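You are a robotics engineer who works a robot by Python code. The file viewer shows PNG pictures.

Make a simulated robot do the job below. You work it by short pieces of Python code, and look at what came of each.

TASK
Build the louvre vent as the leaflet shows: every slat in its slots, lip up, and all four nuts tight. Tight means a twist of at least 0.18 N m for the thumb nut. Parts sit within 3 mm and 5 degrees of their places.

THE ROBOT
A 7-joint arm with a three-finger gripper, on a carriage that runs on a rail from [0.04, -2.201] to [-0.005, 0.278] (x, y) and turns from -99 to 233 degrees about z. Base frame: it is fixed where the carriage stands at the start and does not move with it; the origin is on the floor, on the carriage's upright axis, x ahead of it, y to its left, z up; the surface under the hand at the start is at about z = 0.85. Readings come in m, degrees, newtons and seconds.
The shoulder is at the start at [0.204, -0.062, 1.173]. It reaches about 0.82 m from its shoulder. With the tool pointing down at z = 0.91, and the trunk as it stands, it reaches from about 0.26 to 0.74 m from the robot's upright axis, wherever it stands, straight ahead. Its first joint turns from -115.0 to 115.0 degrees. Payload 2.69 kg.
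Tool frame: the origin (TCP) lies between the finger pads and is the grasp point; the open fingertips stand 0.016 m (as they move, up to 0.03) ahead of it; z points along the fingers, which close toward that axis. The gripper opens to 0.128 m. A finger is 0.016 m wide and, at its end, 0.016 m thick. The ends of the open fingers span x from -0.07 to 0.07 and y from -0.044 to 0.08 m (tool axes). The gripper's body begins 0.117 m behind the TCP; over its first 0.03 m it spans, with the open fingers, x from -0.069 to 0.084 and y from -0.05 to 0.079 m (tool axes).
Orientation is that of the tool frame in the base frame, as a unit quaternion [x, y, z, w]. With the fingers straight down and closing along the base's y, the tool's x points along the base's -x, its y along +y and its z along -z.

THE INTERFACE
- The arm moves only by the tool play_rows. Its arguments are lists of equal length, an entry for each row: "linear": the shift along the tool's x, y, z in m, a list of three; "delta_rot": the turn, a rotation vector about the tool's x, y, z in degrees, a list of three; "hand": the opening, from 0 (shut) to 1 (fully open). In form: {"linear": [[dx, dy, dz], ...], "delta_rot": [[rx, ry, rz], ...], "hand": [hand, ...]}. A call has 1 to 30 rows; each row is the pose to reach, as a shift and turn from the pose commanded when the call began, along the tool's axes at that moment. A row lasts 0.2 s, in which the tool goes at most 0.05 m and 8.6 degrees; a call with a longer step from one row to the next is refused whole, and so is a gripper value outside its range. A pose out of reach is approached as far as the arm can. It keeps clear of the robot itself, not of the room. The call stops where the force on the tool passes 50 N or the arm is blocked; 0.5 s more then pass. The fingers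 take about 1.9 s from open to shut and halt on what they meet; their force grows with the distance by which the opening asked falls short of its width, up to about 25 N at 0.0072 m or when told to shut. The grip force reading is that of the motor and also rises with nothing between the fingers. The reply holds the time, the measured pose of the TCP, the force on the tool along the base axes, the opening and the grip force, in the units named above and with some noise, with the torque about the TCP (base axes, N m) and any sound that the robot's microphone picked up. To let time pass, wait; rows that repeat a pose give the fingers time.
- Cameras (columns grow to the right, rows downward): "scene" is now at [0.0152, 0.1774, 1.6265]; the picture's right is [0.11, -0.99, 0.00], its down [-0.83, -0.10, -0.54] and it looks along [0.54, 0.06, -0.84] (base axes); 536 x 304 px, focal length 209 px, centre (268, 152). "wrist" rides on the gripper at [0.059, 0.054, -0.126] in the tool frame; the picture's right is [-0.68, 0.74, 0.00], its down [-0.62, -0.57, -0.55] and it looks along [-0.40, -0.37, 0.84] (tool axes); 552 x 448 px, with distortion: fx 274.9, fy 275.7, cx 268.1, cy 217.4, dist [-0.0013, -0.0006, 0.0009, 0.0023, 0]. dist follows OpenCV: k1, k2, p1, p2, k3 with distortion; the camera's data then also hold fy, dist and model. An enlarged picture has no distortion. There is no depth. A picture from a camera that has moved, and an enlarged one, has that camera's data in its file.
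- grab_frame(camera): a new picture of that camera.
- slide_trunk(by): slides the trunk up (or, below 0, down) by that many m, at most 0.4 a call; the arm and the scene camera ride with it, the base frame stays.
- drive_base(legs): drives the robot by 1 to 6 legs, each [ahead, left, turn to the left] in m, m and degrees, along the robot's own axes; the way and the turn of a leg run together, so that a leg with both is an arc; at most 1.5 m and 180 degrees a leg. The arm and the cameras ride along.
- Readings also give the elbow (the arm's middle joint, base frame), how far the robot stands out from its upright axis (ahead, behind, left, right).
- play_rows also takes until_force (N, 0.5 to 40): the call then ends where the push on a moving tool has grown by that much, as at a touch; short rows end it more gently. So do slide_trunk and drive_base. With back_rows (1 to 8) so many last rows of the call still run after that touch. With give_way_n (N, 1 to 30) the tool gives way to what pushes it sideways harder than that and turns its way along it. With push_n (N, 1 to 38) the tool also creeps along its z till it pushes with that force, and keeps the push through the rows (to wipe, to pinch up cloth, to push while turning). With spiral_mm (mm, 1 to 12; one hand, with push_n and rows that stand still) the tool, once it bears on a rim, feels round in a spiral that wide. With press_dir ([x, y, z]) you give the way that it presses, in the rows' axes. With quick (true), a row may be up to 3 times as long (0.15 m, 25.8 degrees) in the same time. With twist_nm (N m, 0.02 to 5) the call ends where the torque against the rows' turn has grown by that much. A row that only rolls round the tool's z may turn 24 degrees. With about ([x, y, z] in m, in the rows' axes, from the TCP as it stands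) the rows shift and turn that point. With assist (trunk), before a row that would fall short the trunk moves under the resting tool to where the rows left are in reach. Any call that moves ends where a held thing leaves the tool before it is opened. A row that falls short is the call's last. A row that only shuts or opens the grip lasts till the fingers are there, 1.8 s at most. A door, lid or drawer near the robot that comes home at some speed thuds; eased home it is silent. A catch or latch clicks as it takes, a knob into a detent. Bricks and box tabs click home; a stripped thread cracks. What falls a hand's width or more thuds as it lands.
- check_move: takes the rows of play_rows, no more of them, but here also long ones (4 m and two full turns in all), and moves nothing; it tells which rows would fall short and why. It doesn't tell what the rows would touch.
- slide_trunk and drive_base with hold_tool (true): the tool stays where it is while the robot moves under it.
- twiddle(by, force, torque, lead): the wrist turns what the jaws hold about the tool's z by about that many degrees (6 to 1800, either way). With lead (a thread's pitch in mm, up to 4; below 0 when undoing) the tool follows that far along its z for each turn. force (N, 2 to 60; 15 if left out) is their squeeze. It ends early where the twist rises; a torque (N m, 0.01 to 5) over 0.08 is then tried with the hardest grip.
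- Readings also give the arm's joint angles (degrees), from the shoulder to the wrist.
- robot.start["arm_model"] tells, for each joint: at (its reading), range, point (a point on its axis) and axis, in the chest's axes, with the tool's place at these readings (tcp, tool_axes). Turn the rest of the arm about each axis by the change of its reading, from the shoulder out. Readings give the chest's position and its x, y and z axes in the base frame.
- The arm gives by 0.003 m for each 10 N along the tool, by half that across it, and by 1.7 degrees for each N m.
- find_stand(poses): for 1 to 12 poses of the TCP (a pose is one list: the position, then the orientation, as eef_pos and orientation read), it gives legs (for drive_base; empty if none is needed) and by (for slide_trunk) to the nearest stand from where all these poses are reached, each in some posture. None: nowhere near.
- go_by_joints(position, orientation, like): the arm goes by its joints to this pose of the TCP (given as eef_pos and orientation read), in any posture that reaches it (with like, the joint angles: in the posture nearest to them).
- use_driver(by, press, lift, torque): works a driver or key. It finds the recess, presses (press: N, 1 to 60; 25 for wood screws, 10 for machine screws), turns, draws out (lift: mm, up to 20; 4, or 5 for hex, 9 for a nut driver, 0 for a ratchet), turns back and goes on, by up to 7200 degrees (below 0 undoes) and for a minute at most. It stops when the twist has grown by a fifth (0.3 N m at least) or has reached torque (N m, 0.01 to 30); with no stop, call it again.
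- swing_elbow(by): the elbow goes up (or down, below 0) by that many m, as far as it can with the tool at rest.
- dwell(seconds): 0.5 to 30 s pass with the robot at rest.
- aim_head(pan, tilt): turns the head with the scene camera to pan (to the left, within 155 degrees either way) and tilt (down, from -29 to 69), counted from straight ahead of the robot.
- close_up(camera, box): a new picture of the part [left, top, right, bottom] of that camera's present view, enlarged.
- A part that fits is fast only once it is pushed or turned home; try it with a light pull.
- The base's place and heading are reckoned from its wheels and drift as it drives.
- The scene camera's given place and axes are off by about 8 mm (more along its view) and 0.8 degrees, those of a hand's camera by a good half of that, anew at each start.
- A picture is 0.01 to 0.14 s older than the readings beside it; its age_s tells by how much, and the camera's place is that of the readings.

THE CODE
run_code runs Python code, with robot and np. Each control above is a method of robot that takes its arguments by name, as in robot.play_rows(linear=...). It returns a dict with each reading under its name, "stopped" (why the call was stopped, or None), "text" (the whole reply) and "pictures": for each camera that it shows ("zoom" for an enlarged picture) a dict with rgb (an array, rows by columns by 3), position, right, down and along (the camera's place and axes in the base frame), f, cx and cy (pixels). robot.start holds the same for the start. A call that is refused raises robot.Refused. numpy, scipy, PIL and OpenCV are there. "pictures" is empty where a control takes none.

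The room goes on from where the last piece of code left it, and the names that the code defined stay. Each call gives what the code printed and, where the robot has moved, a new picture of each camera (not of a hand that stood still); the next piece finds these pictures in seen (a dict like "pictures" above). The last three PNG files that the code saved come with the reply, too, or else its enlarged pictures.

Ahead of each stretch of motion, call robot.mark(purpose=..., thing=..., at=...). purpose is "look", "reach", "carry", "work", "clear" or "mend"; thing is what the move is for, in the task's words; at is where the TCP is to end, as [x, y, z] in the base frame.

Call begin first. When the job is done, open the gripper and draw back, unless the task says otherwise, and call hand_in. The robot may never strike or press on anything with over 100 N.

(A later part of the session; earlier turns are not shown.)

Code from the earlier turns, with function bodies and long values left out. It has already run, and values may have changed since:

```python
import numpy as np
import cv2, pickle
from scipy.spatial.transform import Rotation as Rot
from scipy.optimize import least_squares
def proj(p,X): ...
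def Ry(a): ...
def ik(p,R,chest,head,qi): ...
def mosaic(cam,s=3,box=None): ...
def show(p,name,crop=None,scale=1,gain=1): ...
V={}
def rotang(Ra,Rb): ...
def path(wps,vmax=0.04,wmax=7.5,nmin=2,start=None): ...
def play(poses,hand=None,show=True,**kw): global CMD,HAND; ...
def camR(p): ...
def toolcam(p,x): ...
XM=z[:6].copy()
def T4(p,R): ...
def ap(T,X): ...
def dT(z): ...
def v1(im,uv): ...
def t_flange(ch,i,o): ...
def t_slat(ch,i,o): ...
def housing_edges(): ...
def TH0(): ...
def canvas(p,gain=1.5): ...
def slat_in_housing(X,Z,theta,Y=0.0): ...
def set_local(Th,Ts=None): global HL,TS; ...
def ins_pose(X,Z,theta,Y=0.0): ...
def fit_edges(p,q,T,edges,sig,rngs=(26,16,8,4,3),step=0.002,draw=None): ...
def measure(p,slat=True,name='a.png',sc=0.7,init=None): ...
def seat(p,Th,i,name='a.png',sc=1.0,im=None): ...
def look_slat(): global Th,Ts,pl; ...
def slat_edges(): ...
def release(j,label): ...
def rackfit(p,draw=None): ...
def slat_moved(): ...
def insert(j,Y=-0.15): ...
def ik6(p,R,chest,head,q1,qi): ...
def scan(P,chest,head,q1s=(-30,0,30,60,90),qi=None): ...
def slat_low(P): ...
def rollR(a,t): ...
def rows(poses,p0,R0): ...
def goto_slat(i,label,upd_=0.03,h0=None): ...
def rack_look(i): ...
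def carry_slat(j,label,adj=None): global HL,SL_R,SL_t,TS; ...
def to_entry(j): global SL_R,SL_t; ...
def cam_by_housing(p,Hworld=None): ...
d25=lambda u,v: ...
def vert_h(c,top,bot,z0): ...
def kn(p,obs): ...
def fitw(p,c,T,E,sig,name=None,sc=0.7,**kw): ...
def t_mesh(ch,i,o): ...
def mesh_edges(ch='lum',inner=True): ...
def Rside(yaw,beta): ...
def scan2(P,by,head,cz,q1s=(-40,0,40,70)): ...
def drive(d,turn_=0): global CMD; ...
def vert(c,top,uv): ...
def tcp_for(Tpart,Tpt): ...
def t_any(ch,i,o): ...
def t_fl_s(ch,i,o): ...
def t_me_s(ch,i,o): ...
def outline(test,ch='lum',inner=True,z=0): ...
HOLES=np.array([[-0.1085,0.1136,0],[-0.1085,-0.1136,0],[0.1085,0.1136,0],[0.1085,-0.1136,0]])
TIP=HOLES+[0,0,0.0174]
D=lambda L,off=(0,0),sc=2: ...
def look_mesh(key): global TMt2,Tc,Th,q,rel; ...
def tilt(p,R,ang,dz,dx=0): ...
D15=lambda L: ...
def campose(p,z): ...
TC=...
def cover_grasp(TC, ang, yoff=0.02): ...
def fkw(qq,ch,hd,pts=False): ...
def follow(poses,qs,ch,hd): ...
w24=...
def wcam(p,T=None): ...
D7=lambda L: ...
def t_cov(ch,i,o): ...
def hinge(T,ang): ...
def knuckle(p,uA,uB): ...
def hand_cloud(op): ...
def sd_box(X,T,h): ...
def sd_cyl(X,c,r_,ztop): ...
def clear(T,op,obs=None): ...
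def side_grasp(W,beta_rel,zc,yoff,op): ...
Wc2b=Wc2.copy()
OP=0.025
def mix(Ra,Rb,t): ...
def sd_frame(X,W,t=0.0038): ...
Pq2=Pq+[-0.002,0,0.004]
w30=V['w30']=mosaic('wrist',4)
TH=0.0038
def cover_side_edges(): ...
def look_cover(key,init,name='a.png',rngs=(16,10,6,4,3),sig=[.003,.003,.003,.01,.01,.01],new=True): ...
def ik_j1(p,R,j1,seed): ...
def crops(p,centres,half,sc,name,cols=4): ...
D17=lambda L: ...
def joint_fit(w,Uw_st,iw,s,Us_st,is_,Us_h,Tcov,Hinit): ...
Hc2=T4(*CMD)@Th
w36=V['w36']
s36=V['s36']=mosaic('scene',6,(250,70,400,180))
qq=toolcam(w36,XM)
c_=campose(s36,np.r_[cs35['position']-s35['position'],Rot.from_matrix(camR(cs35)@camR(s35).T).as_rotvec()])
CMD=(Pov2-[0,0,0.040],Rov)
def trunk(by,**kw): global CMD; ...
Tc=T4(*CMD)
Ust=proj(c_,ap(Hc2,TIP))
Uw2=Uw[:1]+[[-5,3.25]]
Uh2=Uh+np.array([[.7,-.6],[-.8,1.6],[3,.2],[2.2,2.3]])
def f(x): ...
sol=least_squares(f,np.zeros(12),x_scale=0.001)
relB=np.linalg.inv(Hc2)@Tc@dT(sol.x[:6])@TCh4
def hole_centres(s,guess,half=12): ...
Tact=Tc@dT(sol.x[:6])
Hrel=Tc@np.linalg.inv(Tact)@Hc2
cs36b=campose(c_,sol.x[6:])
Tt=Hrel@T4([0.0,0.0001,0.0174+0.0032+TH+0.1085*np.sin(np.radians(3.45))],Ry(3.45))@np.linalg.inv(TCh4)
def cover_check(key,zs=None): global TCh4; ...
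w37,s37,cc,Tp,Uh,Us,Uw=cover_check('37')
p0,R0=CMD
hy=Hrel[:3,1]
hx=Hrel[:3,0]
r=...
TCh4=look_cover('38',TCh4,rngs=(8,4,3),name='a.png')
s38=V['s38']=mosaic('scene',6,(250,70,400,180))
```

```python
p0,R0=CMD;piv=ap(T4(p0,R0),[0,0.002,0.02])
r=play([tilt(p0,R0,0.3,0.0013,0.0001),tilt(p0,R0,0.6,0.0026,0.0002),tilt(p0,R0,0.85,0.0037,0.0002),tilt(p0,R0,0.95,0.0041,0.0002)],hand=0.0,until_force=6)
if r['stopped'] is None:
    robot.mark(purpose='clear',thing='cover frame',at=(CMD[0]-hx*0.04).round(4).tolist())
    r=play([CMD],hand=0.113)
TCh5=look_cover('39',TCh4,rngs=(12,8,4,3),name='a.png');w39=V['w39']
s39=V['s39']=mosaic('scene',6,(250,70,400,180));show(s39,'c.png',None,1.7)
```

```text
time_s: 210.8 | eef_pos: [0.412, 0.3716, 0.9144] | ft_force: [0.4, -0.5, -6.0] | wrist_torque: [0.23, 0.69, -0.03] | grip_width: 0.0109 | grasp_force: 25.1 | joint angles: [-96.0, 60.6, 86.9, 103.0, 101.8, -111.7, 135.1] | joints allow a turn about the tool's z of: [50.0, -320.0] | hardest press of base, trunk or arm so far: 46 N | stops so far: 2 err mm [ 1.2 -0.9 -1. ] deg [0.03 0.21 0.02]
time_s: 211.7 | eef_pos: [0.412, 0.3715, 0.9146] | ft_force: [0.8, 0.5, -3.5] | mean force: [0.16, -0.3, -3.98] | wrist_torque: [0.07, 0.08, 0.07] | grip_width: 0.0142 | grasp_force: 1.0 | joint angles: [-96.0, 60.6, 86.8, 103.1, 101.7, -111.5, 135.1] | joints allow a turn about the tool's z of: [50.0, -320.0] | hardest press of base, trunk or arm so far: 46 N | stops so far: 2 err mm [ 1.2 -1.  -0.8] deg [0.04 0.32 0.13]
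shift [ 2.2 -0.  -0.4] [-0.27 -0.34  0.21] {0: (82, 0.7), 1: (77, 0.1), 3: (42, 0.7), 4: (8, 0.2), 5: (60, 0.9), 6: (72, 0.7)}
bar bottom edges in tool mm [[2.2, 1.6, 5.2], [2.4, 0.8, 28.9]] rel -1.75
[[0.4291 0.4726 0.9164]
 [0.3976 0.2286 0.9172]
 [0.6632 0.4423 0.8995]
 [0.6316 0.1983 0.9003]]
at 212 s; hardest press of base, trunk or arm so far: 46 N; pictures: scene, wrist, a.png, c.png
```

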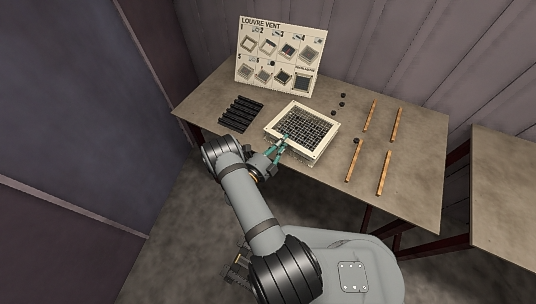

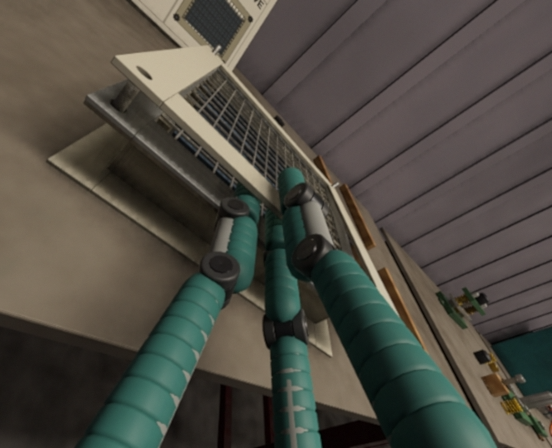

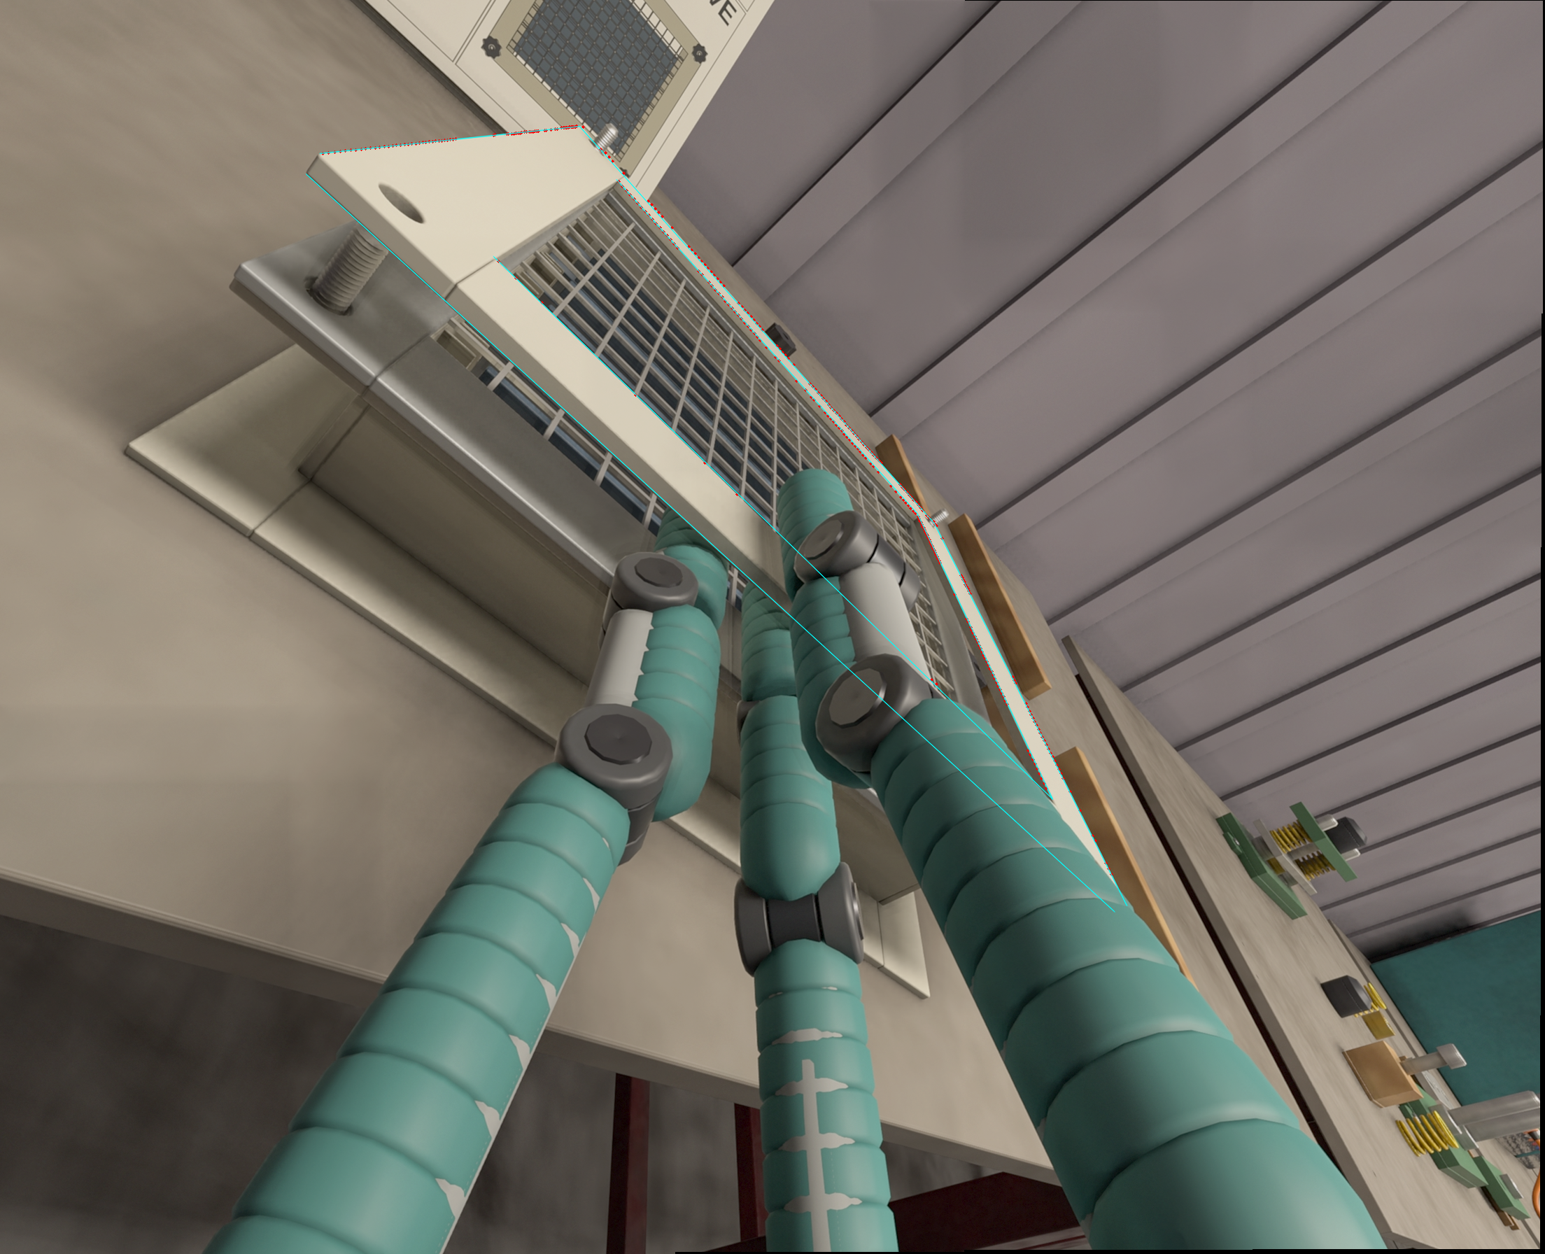

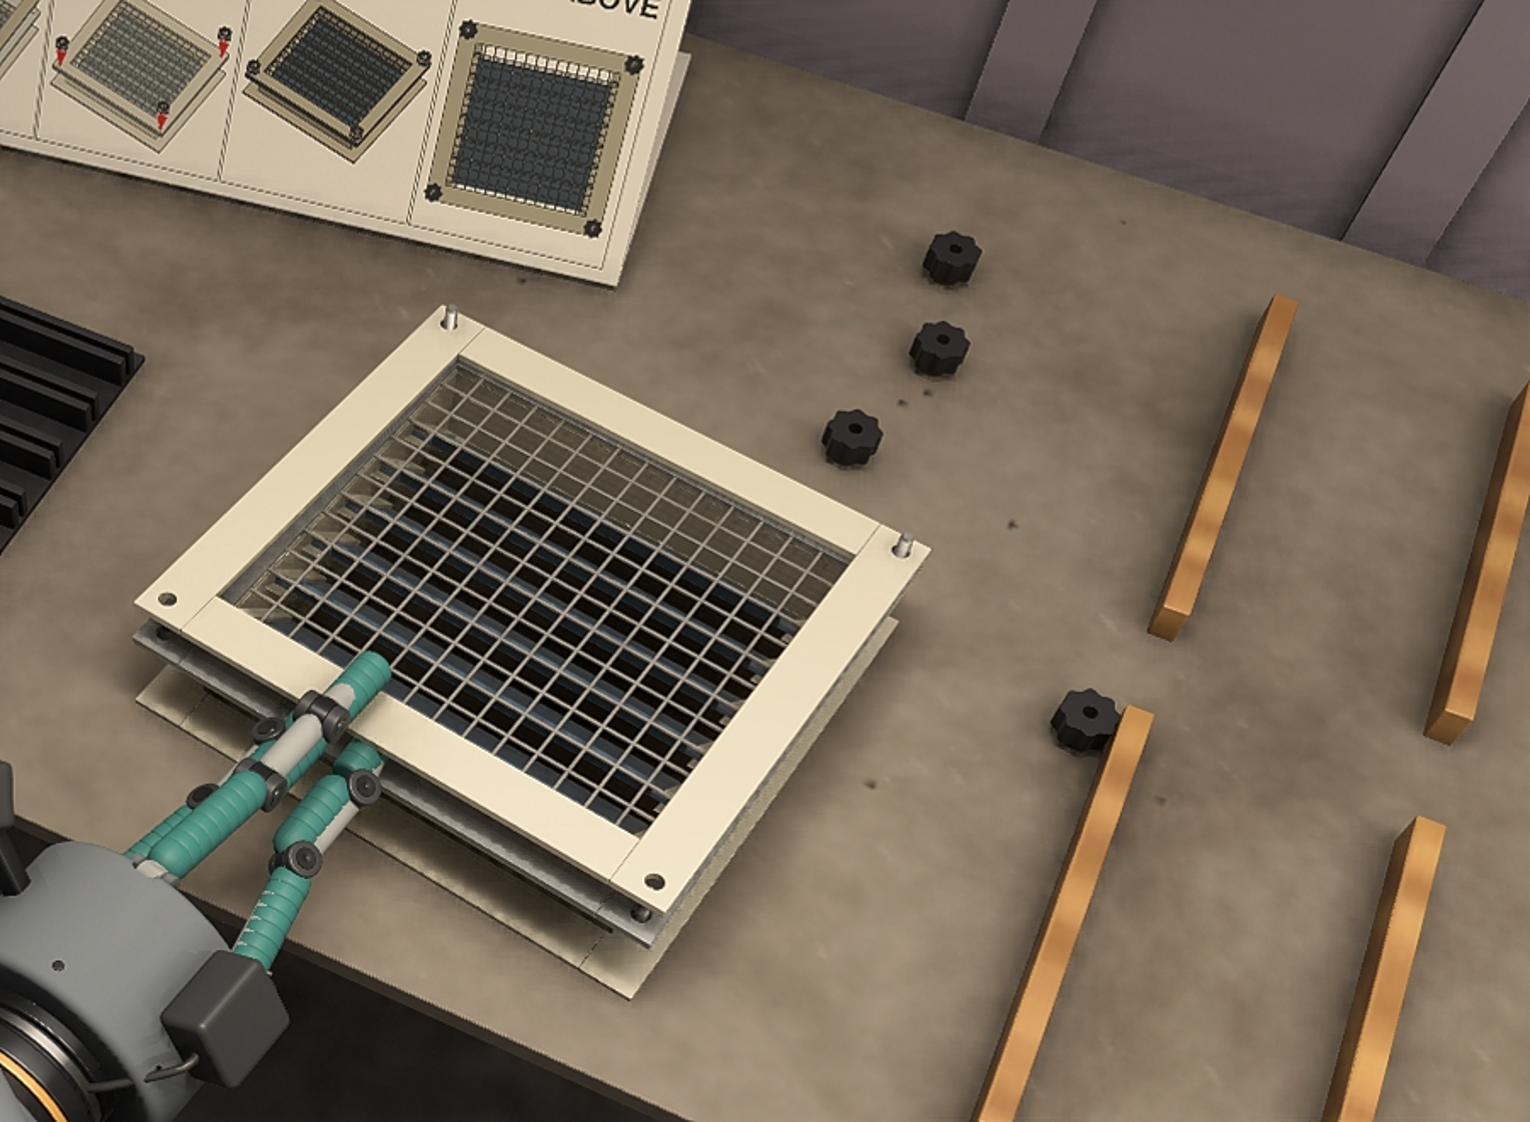

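```python
p0,R0=CMD
r=play([(p0-hx*d,R0) for d in(0.002,0.006,0.010,0.014,0.018,0.021,0.023,0.025,0.027,0.029,0.032,0.036)],hand=0.113,until_force=7.5)
print(r['text'])
s40=V['s40']=mosaic('scene',6,(250,70,400,180));show(s40,'c.png',None,1.7)
w40=V['w40']=mosaic('wrist',4);show(w40,'a.png',None,0.7)
```

```text
time_s: 213.0 | eef_pos: [0.4038, 0.3732, 0.916] | ft_force: [-1.3, 0.4, -3.7] | wrist_torque: [0.06, 0.09, -0.09] | grip_width: 0.0142 | grasp_force: 0.7 | joint angles: [-96.8, 60.3, 86.5, 103.4, 102.7, -111.2, 135.0] | joints allow a turn about the tool's z of: [40.0, -320.0] | hardest press of base, trunk or arm so far: 46 N | stops so far: 2 | stopped in row 4: the force on the tool changed by as much as was asked; the commanded pose now lies on the row's line, as far along as the tool got err mm [28.7 -4.1  0.6] deg [ 0.09  0.26 -0.04]
time_s: 213.0
eef_pos: [0.4038, 0.3732, 0.916]
orientation: [0.545, 0.476, 0.453, 0.522]
ft_force: [-1.3, 0.4, -3.7]
wrist_torque: [0.06, 0.09, -0.09]
grip_width: 0.0142
grasp_force: 0.7
joint angles: [-96.8, 60.3, 86.5, 103.4, 102.7, -111.2, 135.0]
elbow: [0.1298, 0.4156, 1.1652]
joints allow a turn about the tool's z of: [40.0, -320.0]
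trunk travel left (down, up): [-0.8, 0.19]
robot x, y, heading: [0.0024, 0.0097, 22.2]
stands out: [0.547, 0.99, 0.49, 2.302]
chest position: [0.0, 0.0102, 1.1833]
chest axes: [[0.9256, 0.3784, -0.0001], [-0.3784, 0.9256, -0.0002], [0.0, 0.0002, 1.0]]
head pan, tilt: [6.5, 57.0]
hardest press of base, trunk or arm so far: 46 N
stops so far: 2
stopped in row 4: the force on the tool changed by as much as was asked; the commanded pose now lies on the row's line, as far along as the tool got
at 213 s; hardest press of base, trunk or arm so far: 46 N; pictures: scene, wrist, c.png, a.png
```

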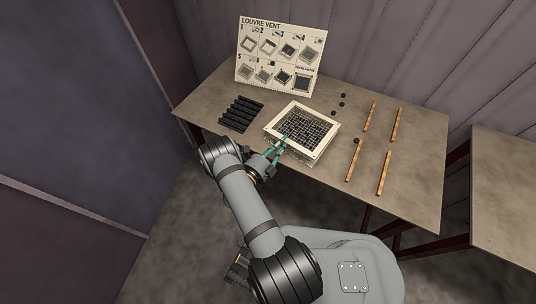

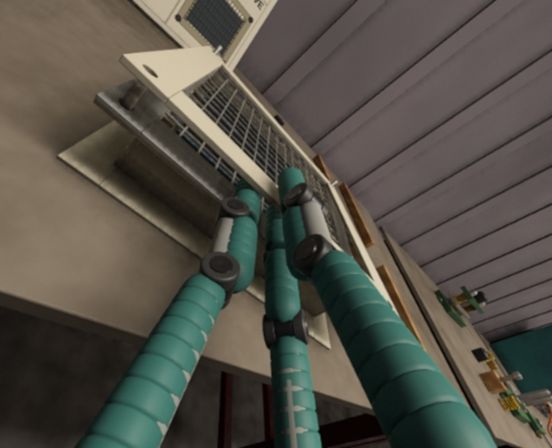

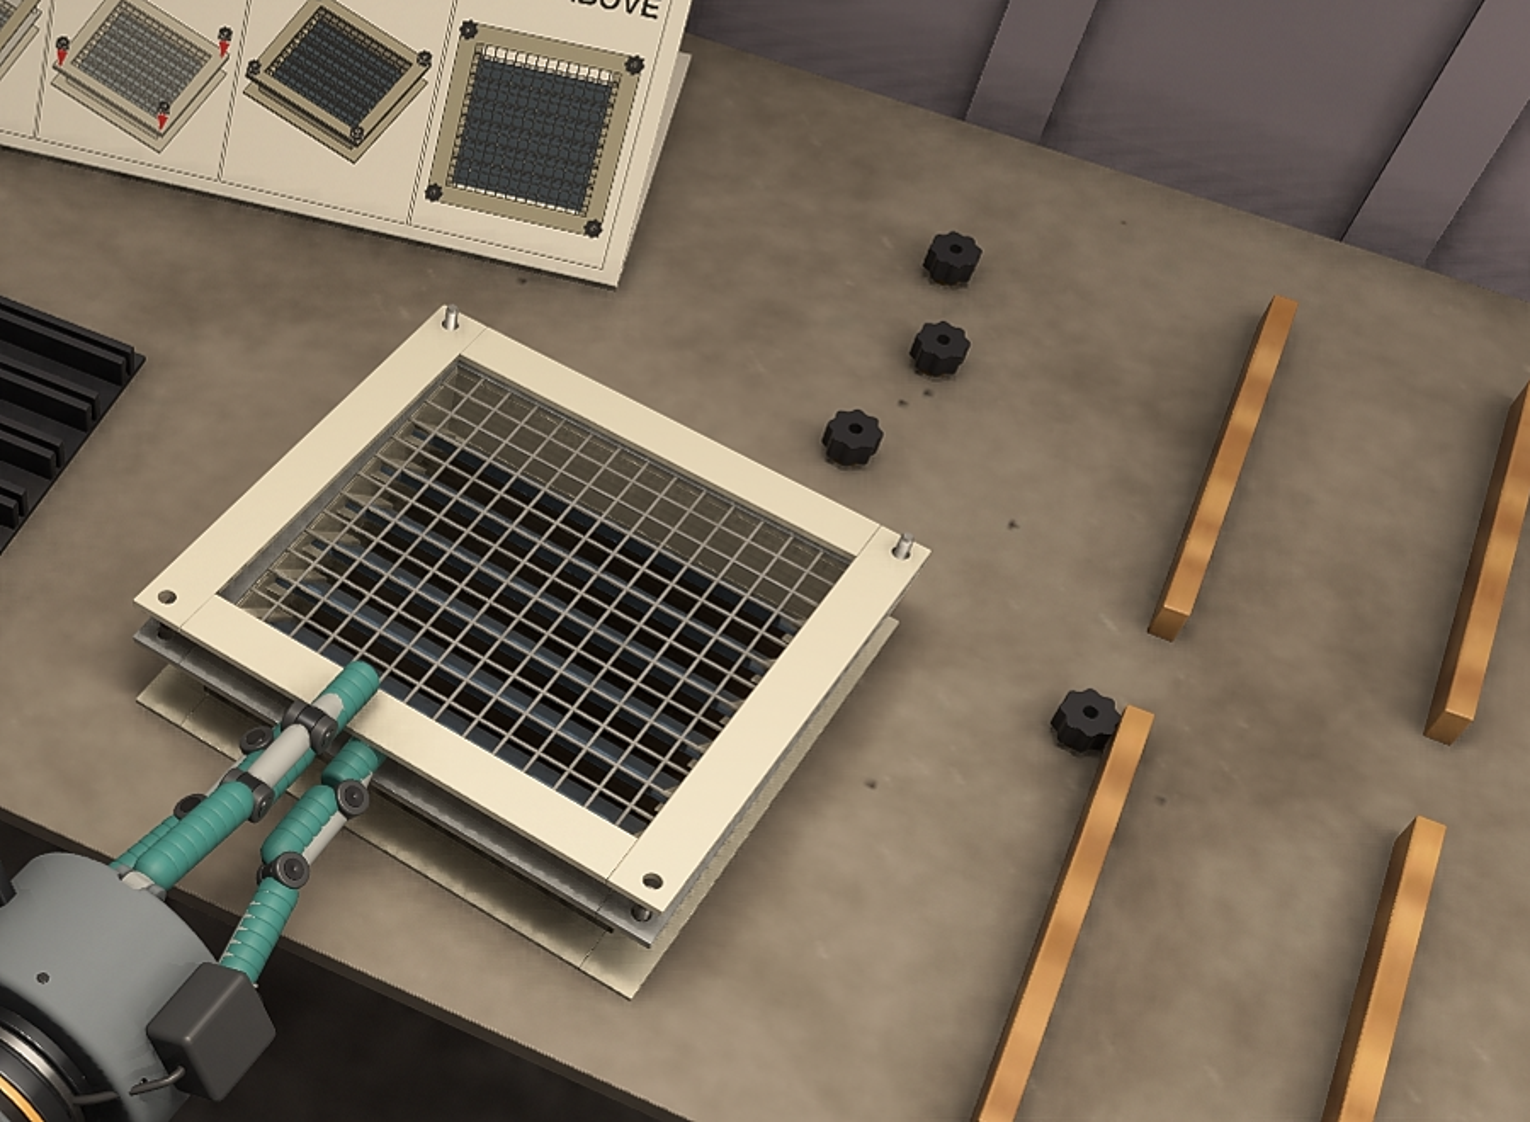

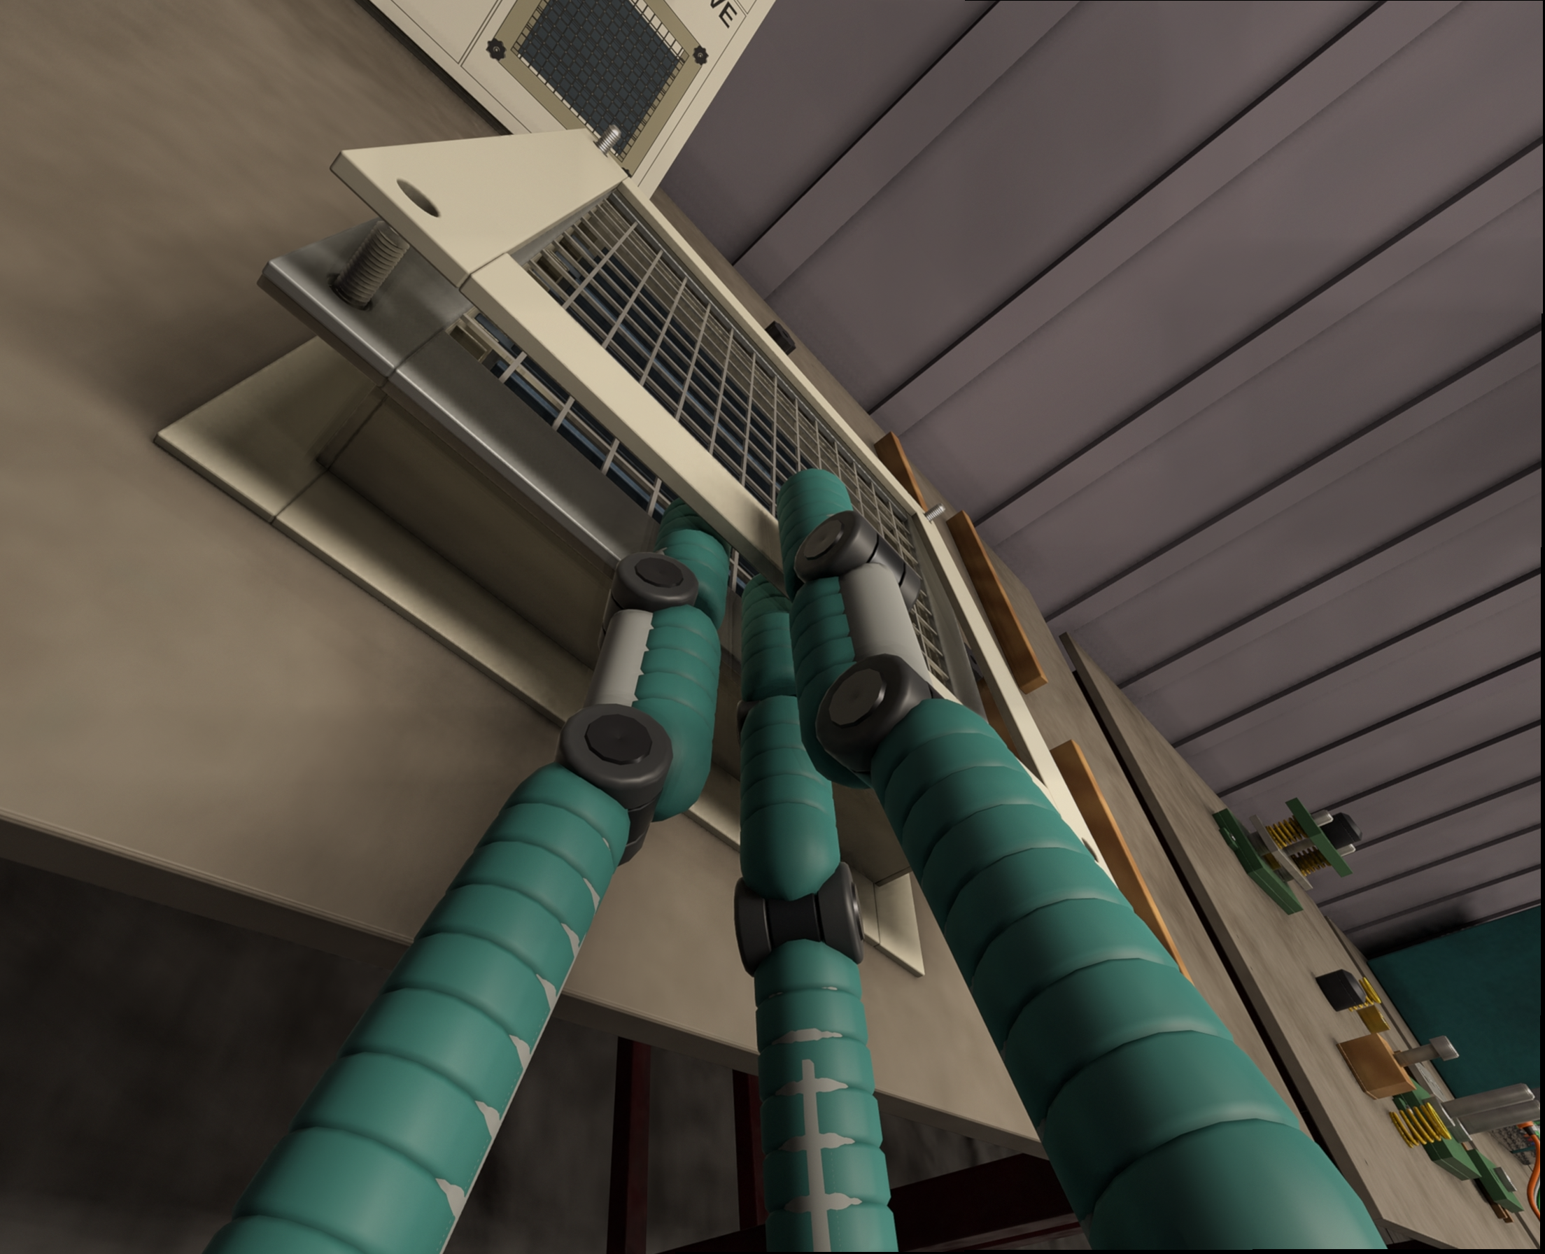

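```python
CMD=(CMD[0],R0);p0=CMD[0]
r=play([(p0-hx*d,R0) for d in(0.002,0.005,0.008,0.011,0.013,0.015,0.017,0.019,0.021,0.024,0.028)],hand=0.113,until_force=13)
print(r['stopped'],r.get('sound'),[k for k in r if 'sound' in k or 'heard' in k])
s41=V['s41']=mosaic('scene',6,(250,70,400,180));show(s41,'c.png',None,1.7)
w41=V['w41']=mosaic('wrist',4);show(w41,'a.png',None,0.7)
```

```text
time_s: 216.2 | eef_pos: [0.3768, 0.3768, 0.917] | ft_force: [0.1, -0.2, -0.1] | wrist_torque: [0.03, 0.03, 0.0] | grip_width: 0.0142 | grasp_force: 0.0 | joint angles: [-97.9, 56.6, 86.6, 105.3, 107.5, -111.4, 137.3] | joints allow a turn about the tool's z of: [40.0, -320.0] | hardest press of base, trunk or arm so far: 46 N | stops so far: 2 err mm [ 0.8 -0.1  1. ] deg [-0.08  0.22  0.13]
None None []
at 216 s; hardest press of base, trunk or arm so far: 46 N; pictures: scene, wrist, c.png, a.png
```

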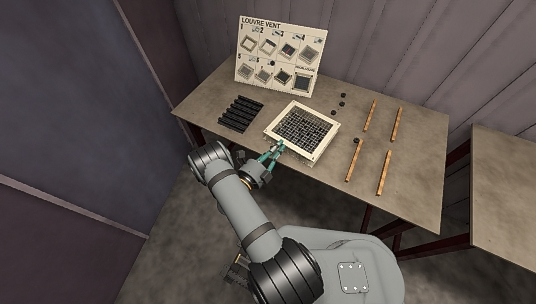

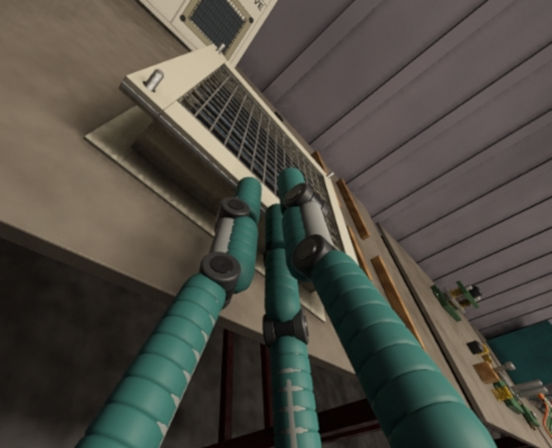

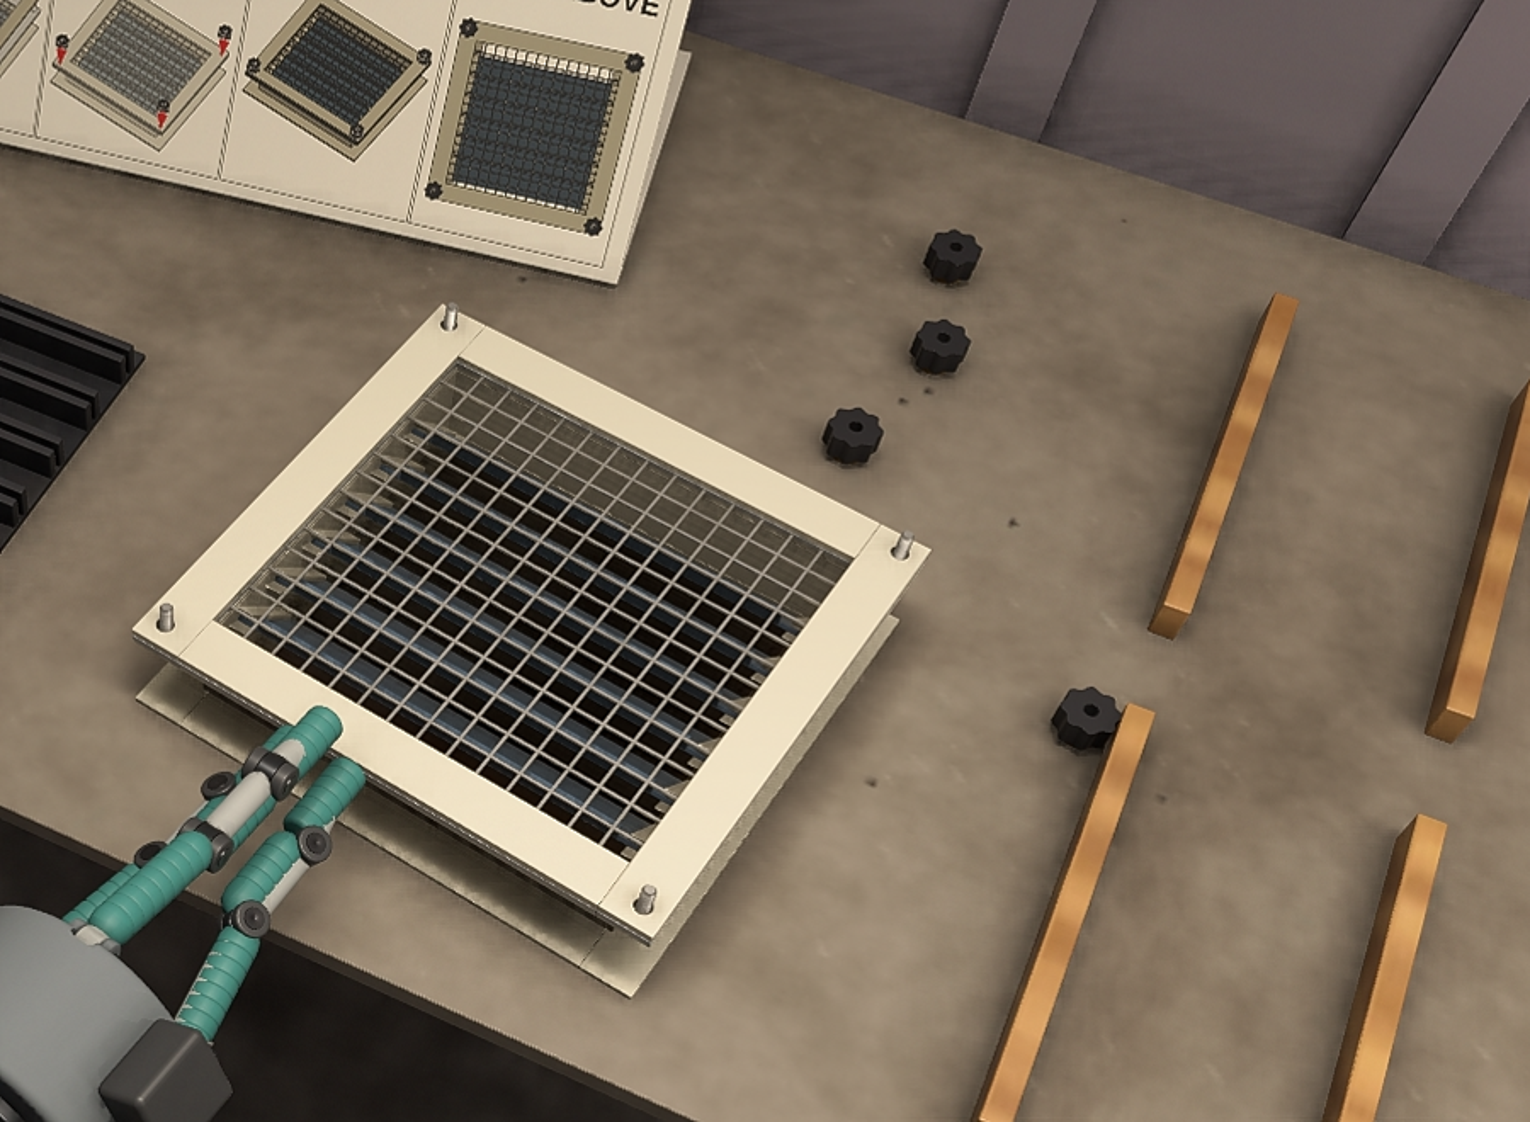

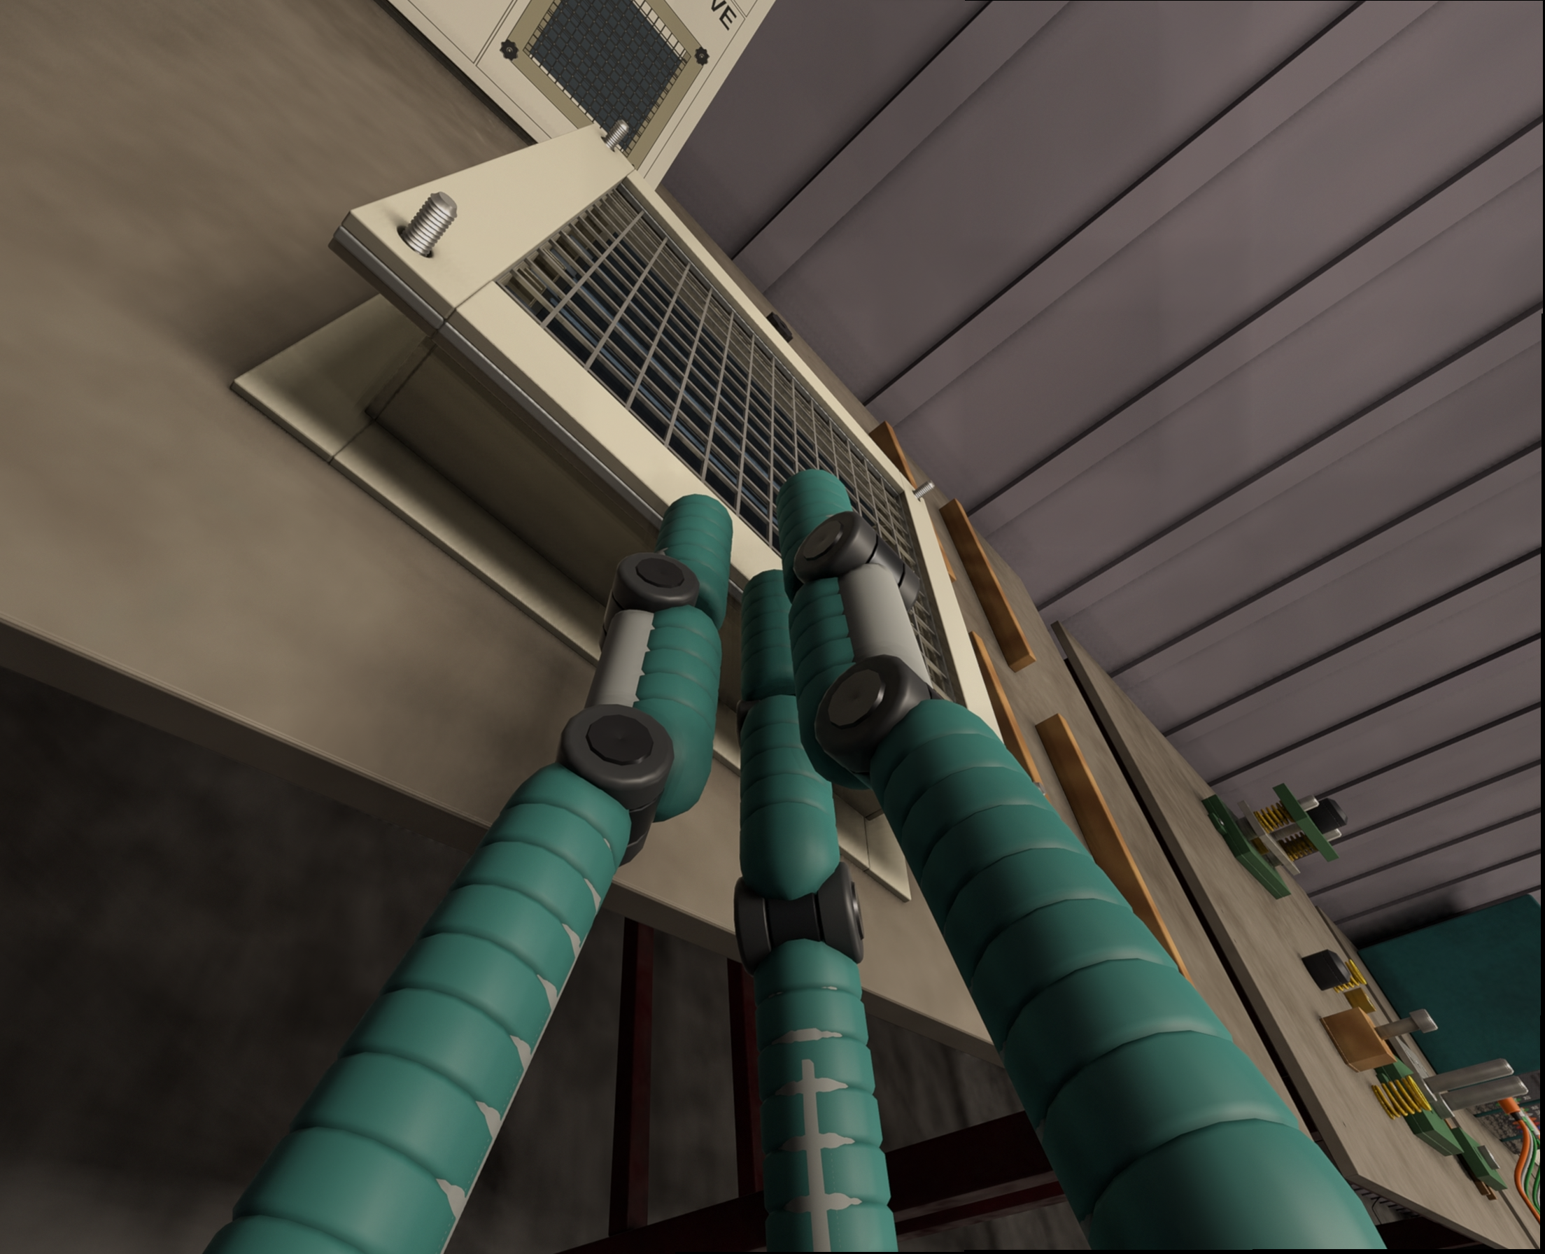

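```python
T30=T4(Pq2,side_grasp(Wc2b,16,0.003,0.023,OP)[:3,:3]);c30=wcam(w30,T30)
c24=wcam(w24,T4(cover_grasp(TC,10)[:3,3]-cover_grasp(TC,10)[:3,2]*0.10,cover_grasp(TC,10)[:3,:3]))
show(w30,'a.png',(680,1420,1100,1792),3,gain=1.8)
show(w30,'b.png',(320,150,600,420),4,gain=2)
show(V['w25'],'c.png',(270,130,560,420),4,gain=1.3)
for N in ([0.716,0.25],[0.791,0.232],[0.855,0.247]):
  for cz in (1.12,1.18):
    for tl in range(0,40,2):
        R=Rside(0,90-tl);P=np.array([N[0],N[1],0.862])-R[:,2]*0.021
        qq_,e=ik(P,R,np.array([-0.004,0.245,cz]),22.2,np.array([40,0,70,30,-20,80,60.]))
        if e<0.3 and qq_[3]>27: print(N,cz,tl,qq_.round(0));break
```

```text
[0.716, 0.25] 1.12 0 [ 31.  -9.  66.  42. -25.  85.  66.]
[0.716, 0.25] 1.18 0 [ 31. -10.  72.  43. -21.  76.  70.]
[0.791, 0.232] 1.12 14 [ 34. -11.  69.  39. -19.  68.  71.]
[0.791, 0.232] 1.18 12 [ 30.  -6.  80.  28. -19.  71.  69.]
[0.855, 0.247] 1.12 26 [ 37. -17.  75.  31. -16.  56.  78.]
at 216 s; hardest press of base, trunk or arm so far: 46 N; pictures: a.png, b.png, c.png
```

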